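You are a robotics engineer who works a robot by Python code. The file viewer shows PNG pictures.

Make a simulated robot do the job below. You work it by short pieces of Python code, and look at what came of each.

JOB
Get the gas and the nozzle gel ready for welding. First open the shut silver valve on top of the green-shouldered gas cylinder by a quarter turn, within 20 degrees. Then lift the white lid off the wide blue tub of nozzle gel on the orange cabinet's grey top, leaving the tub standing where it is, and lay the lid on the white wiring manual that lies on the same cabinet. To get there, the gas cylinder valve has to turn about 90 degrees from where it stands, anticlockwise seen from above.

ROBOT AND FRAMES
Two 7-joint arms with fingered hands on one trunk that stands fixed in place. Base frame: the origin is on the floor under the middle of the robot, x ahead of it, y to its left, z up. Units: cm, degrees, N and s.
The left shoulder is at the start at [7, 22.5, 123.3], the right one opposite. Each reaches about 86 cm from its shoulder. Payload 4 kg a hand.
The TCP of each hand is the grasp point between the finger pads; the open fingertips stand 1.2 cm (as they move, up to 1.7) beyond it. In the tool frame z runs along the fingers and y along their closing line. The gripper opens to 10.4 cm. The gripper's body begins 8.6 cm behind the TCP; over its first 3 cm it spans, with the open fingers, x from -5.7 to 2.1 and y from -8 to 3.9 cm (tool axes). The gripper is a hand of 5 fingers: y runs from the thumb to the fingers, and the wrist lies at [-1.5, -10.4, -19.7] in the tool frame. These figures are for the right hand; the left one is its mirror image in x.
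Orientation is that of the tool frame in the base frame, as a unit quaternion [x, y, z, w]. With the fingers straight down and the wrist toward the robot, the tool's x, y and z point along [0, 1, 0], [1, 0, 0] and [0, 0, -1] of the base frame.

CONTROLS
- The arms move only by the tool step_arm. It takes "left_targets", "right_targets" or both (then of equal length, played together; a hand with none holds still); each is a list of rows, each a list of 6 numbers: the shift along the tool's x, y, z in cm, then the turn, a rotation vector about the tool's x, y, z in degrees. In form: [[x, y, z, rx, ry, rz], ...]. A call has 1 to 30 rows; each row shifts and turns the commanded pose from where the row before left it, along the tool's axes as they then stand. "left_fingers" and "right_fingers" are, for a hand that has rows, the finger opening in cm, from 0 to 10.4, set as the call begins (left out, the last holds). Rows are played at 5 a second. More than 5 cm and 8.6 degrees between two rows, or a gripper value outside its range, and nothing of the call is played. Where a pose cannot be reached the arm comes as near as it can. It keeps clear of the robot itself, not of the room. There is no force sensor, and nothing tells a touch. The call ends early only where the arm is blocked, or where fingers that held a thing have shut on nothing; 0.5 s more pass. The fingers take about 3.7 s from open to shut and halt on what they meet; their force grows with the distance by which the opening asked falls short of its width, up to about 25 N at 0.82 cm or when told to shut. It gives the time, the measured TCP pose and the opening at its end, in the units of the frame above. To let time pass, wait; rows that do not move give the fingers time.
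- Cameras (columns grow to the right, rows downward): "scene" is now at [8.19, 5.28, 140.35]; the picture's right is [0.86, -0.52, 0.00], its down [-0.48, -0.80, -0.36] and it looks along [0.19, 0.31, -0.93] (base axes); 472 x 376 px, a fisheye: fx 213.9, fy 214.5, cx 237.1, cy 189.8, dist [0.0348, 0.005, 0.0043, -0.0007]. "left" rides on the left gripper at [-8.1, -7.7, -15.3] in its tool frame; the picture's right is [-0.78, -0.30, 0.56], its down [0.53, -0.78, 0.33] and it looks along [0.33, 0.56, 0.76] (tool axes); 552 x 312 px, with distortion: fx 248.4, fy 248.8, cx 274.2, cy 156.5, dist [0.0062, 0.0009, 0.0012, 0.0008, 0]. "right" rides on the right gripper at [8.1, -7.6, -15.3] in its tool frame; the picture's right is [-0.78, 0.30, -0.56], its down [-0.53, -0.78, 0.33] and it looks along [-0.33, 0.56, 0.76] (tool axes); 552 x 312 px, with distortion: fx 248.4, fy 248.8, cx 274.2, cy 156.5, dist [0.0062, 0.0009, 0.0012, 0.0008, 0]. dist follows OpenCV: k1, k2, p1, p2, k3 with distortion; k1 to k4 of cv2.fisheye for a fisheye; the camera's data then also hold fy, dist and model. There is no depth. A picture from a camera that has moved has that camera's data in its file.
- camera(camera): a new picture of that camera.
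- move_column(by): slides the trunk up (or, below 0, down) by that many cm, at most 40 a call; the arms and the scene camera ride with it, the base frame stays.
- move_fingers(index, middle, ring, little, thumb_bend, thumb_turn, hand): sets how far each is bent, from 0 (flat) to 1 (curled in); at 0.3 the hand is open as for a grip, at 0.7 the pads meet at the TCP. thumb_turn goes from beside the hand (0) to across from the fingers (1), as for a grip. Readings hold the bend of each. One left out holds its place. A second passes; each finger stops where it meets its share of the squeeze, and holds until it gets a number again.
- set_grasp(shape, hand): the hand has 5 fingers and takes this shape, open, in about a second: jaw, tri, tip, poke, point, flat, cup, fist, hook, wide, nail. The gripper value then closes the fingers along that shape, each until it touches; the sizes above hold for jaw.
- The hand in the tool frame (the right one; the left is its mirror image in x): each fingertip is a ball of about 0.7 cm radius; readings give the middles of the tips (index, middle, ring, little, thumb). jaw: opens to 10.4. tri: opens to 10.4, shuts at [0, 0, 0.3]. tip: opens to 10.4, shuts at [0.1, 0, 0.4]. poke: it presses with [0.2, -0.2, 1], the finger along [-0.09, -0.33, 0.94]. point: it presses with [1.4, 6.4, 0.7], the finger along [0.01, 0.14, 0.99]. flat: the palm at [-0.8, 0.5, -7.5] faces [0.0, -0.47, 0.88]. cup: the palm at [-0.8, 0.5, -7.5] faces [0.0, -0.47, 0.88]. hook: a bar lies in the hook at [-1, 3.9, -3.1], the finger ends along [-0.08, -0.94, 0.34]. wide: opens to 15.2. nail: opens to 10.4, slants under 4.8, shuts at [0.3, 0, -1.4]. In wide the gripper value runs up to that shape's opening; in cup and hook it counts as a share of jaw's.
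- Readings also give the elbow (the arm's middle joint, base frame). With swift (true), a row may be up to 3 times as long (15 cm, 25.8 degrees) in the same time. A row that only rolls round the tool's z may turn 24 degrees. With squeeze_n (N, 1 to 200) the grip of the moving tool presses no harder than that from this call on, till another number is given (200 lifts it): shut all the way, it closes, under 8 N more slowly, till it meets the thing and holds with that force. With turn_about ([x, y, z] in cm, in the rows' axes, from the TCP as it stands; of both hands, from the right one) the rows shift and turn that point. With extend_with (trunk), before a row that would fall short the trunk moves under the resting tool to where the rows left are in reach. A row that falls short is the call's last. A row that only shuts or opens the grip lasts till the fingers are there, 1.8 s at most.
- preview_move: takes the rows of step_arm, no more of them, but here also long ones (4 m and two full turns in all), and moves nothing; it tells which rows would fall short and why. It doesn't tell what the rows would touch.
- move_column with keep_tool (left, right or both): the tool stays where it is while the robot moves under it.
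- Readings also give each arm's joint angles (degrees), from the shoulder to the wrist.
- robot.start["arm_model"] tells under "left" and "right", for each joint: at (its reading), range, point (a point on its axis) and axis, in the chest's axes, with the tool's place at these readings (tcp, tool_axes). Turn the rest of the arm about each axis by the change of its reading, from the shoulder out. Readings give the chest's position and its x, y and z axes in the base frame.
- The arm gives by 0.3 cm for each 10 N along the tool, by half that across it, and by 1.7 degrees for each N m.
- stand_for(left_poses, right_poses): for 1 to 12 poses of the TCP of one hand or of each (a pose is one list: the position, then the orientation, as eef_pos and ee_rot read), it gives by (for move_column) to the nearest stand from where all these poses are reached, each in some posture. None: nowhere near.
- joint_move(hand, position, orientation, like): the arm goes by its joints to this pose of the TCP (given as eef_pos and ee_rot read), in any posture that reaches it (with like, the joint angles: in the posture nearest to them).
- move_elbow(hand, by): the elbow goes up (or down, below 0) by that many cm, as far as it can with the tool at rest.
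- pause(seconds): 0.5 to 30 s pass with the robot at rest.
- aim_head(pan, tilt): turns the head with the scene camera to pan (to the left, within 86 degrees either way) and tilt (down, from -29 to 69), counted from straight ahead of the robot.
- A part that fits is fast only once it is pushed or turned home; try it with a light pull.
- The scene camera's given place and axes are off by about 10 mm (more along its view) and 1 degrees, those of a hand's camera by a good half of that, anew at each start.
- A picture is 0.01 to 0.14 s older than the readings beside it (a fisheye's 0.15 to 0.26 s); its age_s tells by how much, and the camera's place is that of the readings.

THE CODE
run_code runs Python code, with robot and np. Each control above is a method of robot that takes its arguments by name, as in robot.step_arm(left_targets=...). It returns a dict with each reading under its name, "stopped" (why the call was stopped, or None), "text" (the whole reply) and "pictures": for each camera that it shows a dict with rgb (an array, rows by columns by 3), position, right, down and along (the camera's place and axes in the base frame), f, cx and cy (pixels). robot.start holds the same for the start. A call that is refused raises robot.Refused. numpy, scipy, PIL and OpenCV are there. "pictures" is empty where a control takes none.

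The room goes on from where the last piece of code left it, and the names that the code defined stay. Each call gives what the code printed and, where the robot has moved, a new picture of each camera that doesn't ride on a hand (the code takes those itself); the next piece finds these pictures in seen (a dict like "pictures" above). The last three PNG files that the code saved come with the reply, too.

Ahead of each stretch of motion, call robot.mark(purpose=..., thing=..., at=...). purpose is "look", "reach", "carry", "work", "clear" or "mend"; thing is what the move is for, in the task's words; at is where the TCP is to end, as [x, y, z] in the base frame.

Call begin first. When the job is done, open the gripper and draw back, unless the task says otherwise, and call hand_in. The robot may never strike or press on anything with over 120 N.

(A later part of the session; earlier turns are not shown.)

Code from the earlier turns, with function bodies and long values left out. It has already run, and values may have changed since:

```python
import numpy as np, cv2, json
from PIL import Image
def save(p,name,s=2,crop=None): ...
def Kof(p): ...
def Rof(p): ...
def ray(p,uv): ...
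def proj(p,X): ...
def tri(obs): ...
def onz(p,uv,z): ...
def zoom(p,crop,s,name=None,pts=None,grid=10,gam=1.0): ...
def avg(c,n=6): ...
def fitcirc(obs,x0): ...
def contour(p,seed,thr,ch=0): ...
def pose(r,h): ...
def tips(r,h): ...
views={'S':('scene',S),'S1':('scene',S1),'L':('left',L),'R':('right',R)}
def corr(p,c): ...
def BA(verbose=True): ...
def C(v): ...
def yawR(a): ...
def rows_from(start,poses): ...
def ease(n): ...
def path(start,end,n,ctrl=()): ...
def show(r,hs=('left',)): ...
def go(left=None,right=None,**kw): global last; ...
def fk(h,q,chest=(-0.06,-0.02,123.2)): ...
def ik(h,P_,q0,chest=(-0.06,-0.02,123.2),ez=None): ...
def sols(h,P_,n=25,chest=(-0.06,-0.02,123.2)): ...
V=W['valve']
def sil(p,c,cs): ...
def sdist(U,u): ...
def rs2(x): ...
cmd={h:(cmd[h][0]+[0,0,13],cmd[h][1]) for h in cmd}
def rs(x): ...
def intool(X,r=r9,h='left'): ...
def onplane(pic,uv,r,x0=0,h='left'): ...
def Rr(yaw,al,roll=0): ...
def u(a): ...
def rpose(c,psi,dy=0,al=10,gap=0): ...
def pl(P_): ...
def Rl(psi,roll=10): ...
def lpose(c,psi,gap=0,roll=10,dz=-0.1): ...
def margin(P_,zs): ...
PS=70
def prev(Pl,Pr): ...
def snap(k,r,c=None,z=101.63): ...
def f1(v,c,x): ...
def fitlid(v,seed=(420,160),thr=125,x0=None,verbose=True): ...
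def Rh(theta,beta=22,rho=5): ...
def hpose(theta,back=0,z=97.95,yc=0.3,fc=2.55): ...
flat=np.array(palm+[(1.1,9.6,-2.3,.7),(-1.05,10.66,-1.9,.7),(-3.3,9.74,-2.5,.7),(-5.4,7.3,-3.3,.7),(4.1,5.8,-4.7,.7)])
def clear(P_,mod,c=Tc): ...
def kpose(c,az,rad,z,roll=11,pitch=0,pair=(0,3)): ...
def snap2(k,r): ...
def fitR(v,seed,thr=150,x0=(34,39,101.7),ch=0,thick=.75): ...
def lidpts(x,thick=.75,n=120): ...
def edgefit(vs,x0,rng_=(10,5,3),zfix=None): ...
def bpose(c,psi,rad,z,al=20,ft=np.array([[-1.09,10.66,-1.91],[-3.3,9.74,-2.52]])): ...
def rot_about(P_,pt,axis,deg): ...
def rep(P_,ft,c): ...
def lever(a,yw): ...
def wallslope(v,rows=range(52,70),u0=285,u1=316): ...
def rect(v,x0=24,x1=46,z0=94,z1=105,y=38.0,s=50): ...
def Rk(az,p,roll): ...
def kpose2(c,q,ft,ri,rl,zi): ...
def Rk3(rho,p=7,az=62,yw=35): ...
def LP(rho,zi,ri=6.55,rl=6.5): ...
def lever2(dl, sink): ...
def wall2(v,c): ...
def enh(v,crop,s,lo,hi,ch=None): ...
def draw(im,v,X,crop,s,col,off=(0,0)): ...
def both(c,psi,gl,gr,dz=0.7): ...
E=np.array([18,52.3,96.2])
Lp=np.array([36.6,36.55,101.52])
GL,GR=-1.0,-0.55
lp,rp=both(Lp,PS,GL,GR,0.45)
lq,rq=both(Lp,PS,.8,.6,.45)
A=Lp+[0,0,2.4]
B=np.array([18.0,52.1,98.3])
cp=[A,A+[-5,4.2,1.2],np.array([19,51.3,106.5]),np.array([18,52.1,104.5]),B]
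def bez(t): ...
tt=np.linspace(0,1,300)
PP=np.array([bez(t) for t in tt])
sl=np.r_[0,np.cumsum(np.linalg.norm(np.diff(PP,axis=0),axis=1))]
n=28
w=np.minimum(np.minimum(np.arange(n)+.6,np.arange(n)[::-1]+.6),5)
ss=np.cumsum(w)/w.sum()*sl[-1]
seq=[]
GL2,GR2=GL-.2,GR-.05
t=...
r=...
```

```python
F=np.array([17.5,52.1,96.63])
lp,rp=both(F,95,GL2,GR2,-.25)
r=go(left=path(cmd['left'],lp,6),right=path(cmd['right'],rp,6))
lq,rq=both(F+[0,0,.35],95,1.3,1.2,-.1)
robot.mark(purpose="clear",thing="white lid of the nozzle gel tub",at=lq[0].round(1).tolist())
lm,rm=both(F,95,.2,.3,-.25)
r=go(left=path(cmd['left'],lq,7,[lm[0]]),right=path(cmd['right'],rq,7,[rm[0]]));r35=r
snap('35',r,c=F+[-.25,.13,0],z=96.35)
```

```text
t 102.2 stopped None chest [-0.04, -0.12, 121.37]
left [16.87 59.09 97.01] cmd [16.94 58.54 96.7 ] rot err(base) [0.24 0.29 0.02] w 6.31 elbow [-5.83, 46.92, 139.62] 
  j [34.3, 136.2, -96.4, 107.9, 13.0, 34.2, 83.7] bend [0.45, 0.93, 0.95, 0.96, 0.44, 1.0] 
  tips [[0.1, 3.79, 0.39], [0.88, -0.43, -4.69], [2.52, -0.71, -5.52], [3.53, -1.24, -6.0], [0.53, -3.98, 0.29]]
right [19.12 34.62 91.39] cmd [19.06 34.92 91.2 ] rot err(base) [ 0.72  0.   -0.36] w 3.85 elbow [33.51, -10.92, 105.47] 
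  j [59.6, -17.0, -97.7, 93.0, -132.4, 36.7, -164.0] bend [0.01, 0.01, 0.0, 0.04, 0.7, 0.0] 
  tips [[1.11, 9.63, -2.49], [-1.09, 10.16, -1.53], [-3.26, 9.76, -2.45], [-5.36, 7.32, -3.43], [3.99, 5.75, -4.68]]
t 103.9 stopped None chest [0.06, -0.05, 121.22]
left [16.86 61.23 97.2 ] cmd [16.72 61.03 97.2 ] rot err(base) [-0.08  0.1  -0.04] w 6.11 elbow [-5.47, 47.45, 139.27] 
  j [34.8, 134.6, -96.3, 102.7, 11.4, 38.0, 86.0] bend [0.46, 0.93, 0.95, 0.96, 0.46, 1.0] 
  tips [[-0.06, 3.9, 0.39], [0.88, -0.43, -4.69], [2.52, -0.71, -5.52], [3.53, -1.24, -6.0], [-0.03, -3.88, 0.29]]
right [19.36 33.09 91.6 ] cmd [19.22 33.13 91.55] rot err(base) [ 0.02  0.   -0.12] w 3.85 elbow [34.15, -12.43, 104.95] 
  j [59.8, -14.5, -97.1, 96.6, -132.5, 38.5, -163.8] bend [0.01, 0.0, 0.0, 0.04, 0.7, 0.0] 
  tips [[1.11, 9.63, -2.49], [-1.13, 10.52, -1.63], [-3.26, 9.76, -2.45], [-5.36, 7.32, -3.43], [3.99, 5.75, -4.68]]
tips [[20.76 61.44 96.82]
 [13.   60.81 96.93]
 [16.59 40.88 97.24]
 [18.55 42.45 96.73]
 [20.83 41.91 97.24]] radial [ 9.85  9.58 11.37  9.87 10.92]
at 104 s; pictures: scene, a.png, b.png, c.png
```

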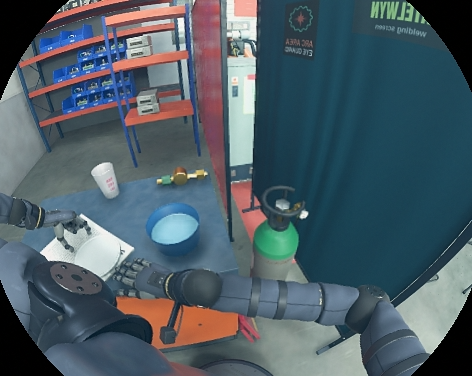

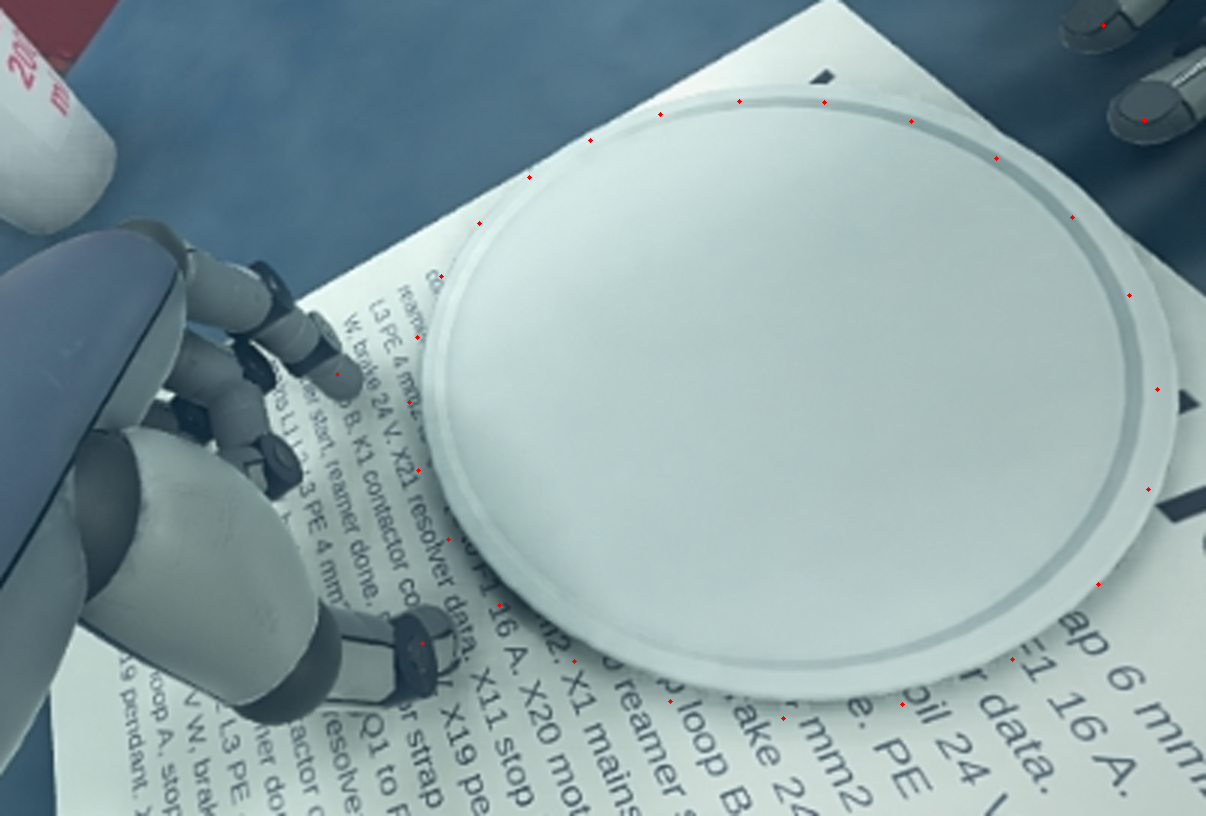

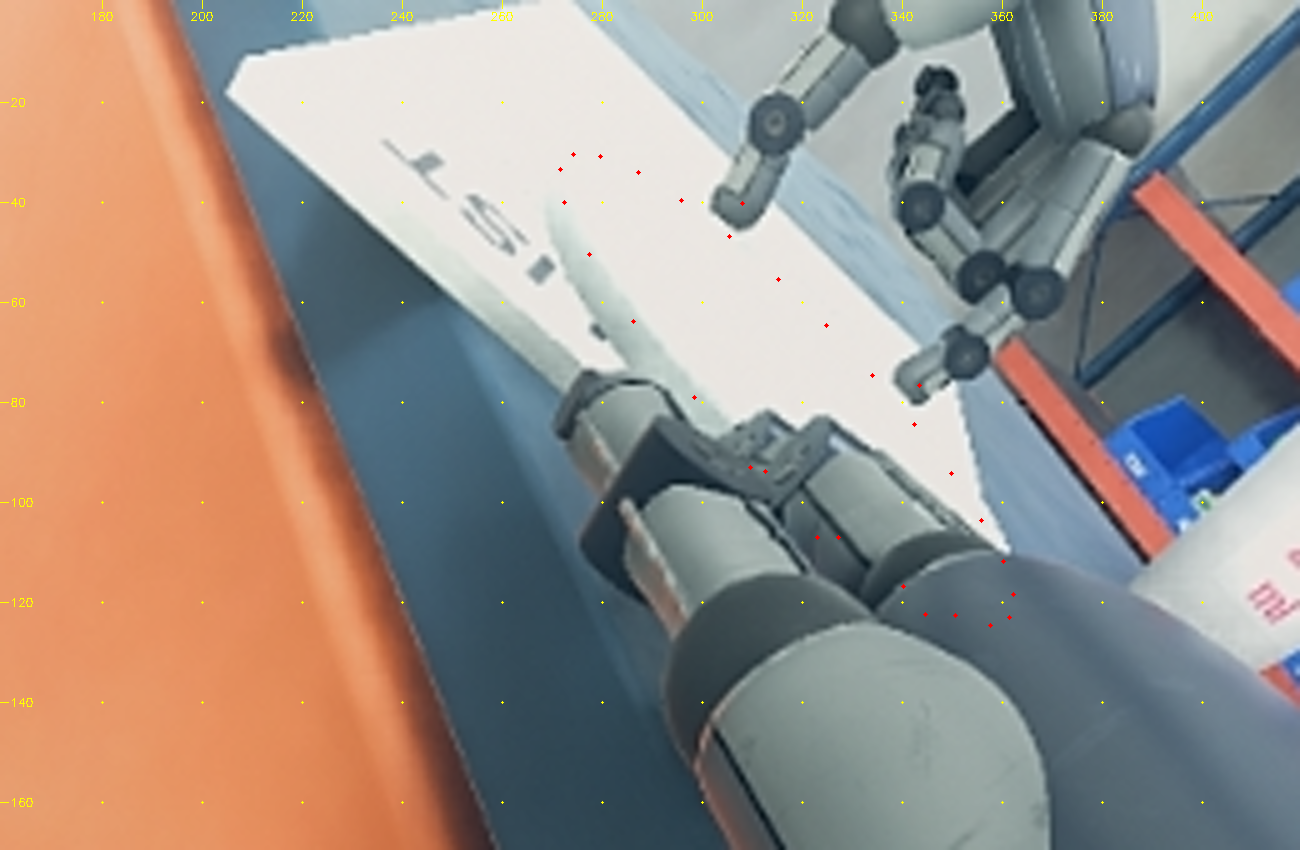

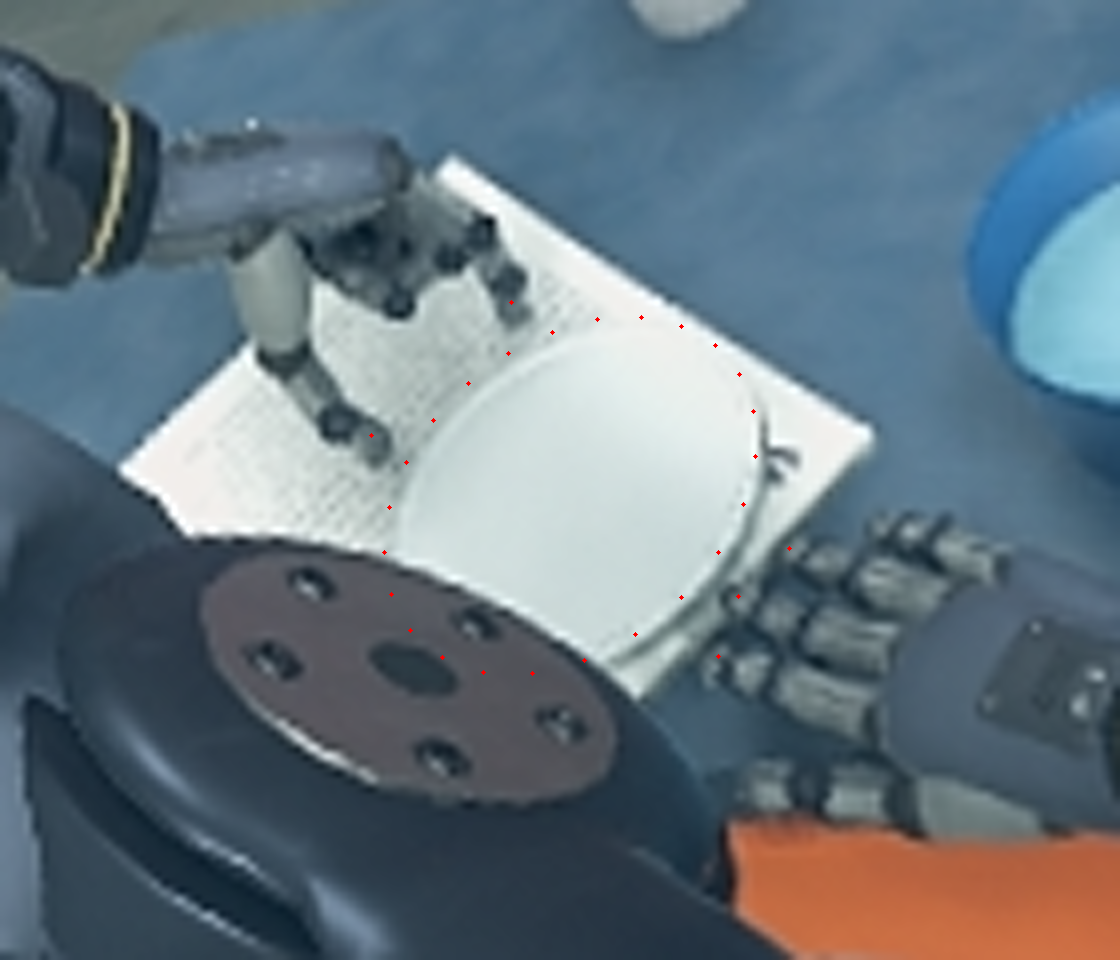

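```python
le=(cmd['left'][0]+[3,1,15],cmd['left'][1]);re=(cmd['right'][0]+[6,-16,12],Rr(85,15))
robot.mark(purpose="clear",thing="white lid of the nozzle gel tub",at=le[0].round(1).tolist())
pl_=path(cmd['left'],le,11,[cmd['left'][0]+[0,1,7]]);pr=path(cmd['right'],re,11,[cmd['right'][0]+[.5,-6,8]])
print(np.array([clear(P_,flat,np.array([36.7,36.6,0])).min(0) for P_ in pr]).T)
t=prev(pl_,pr);print(t.split('\n')[0])
if 'every row is in reach' in t:
    r=go(left=pl_,right=pr,left_fingers=10.4,right_fingers=10.4)
for n,cn in(('L','left'),('R','right'),('S','scene')): views[n+'36']=(cn,avg(cn,3))
save(views['L36'][1],'a.png');save(views['S36'][1],'b.png',3)
a=np.linspace(0,2*np.pi,36,endpoint=False)
A_=zoom(C('S36'),(130,190,215,265),8,pts=np.c_[36.15+7.25*np.cos(a),37.35+7.25*np.sin(a),0*a+101.7],grid=0)
uv=proj(C('L36'),V).astype(int);print(uv)
an=np.radians(46.5+89+60*np.arange(6));hx=V+2.88*np.c_[np.cos(an),np.sin(an),0*an]
B_=zoom(C('S36'),(258,180,308,230),12,pts=hx,grid=0)
Image.fromarray(np.hstack([A_,B_])).save('c.png')
```

```text
[[ 1.9   3.01  4.57  6.02  7.37  8.62  9.77 10.82 11.77 12.36 12.59]
 [ 5.03  5.2   4.76  4.22  4.14  4.63  5.55  6.58  7.52  8.31  8.67]
 [ 4.36  4.49  4.1   3.5   3.34  3.82  4.76  5.8   6.75  7.54  7.9 ]]
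every row is in reach
t 106.6 stopped None chest [0.09, -0.08, 121.26]
left [ 19.74  62.41 112.1 ] cmd [ 19.72  62.03 112.2 ] rot err(base) [-0.16  0.18 -0.05] w 9.83 elbow [-5.54, 42.12, 144.21] 
  j [29.4, 146.5, -78.5, 97.8, 3.4, 53.0, 107.4] bend [0.3, 0.93, 0.95, 0.96, 0.34, 0.97] 
  tips [[0.0, 5.92, 0.31], [0.88, -0.43, -4.69], [2.52, -0.71, -5.52], [3.66, -1.01, -6.2], [-0.04, -5.95, 0.19]]
right [ 25.37  17.   103.6 ] cmd [ 25.22  17.13 103.55] rot err(base) [-0.16  0.13 -0.3 ] w 9.6 elbow [39.07, -25.29, 114.58] 
  j [77.4, 8.5, -84.0, 130.4, -129.1, 59.6, -138.3] bend [0.01, 0.0, 0.0, 0.01, 0.7, 0.0] 
  tips [[1.11, 9.63, -2.49], [-1.13, 10.59, -2.04], [-3.26, 9.76, -2.45], [-5.49, 7.44, -3.71], [3.99, 5.75, -4.68]]
[448 -56]
at 107 s; pictures: scene, a.png, b.png, c.png
```

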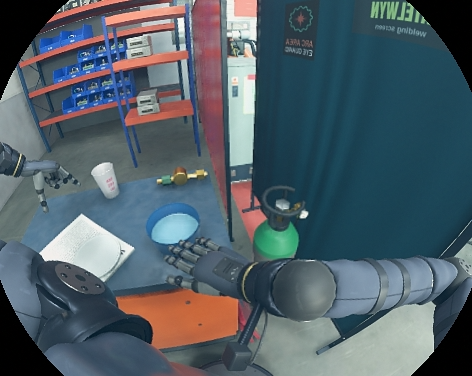

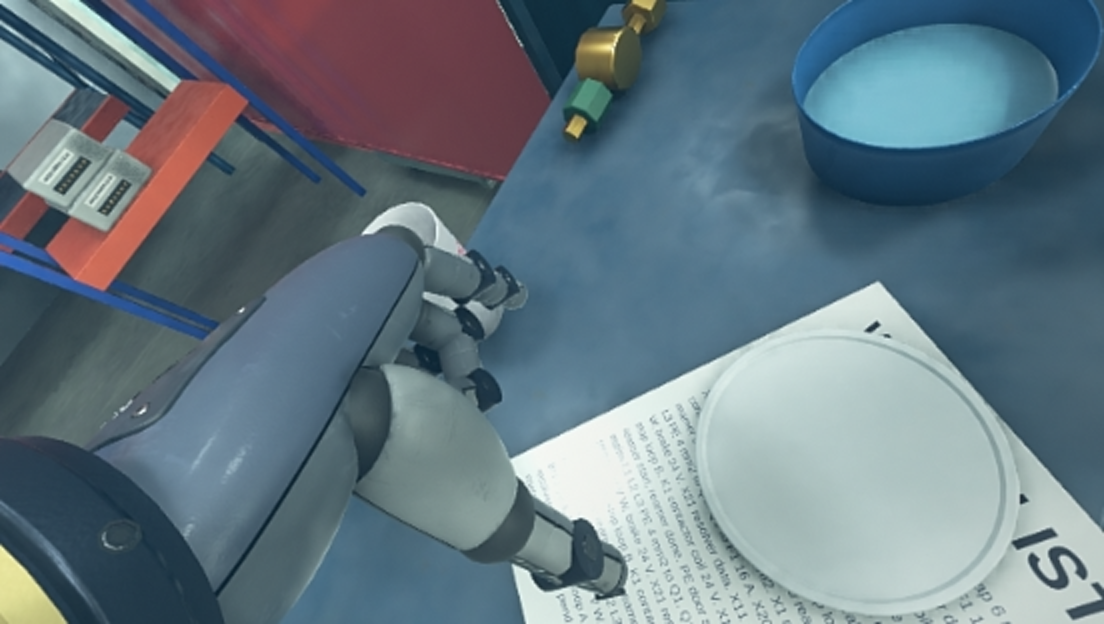

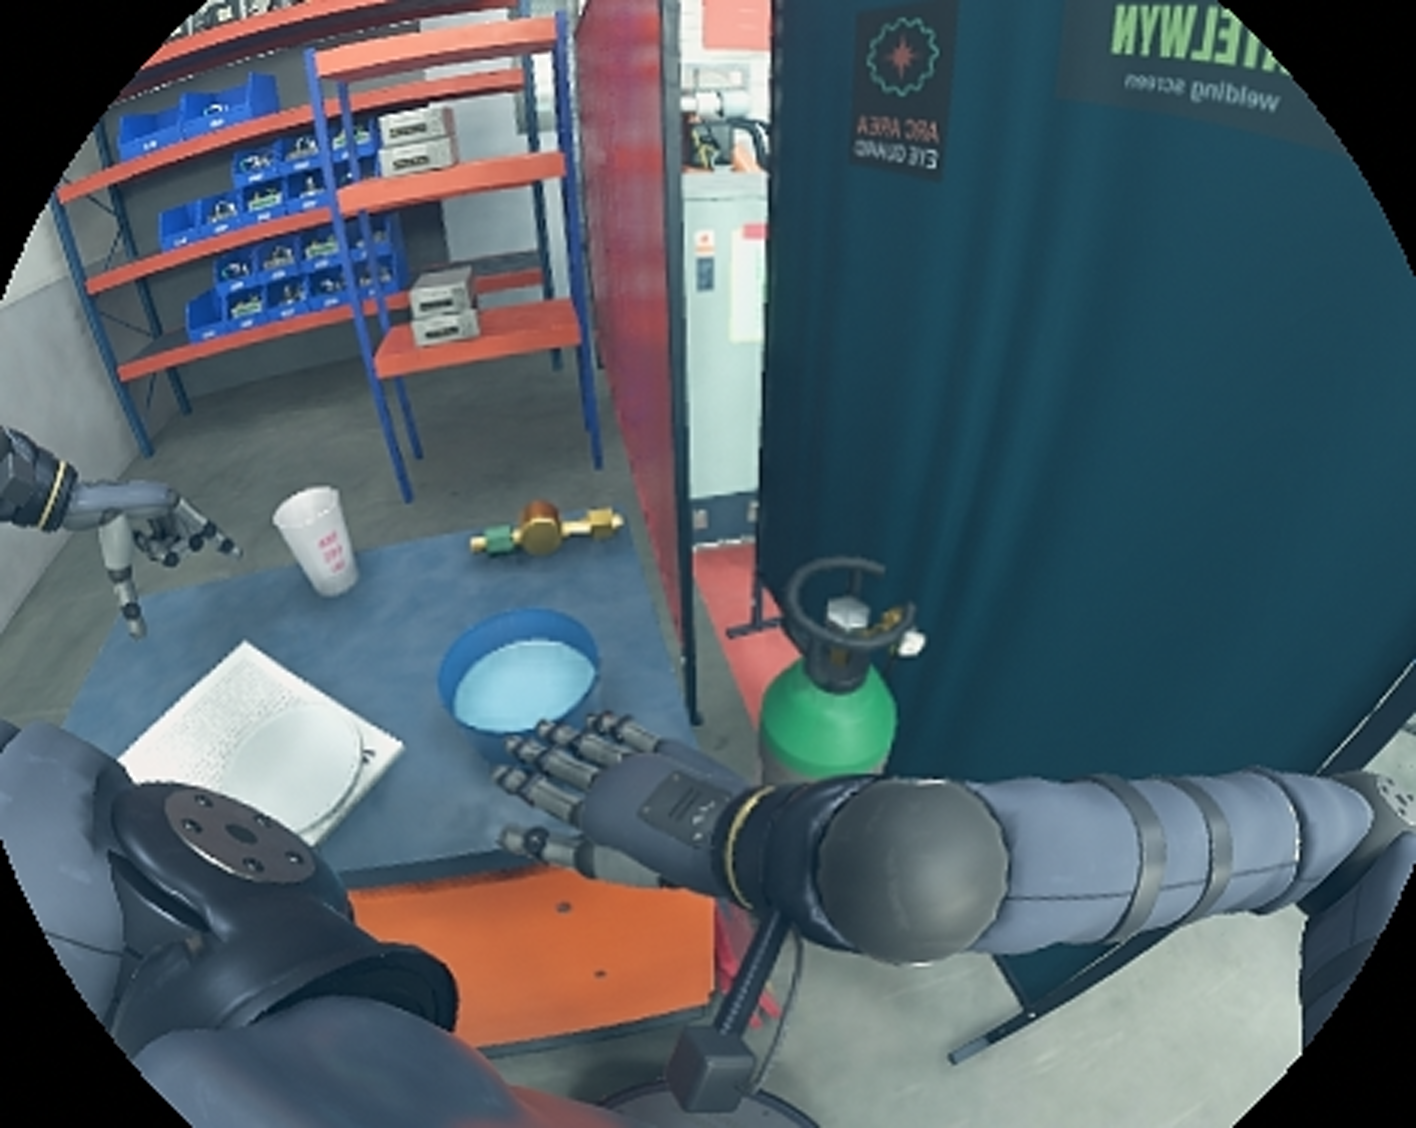

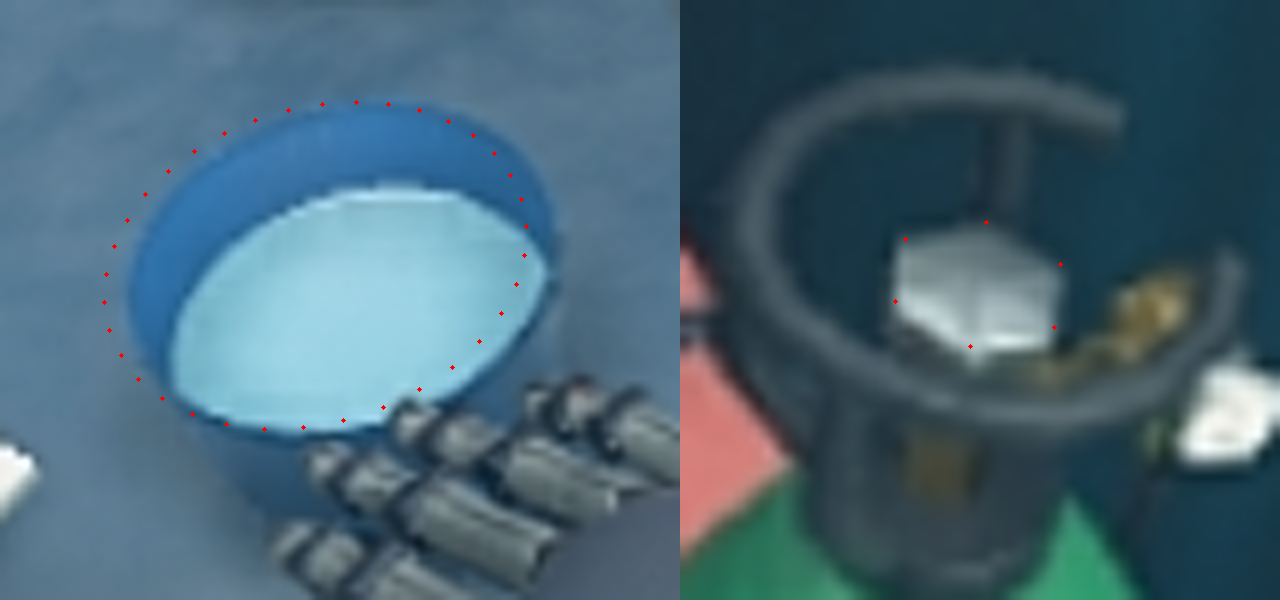

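Request:
hand_in()

```text
Handed in.
```

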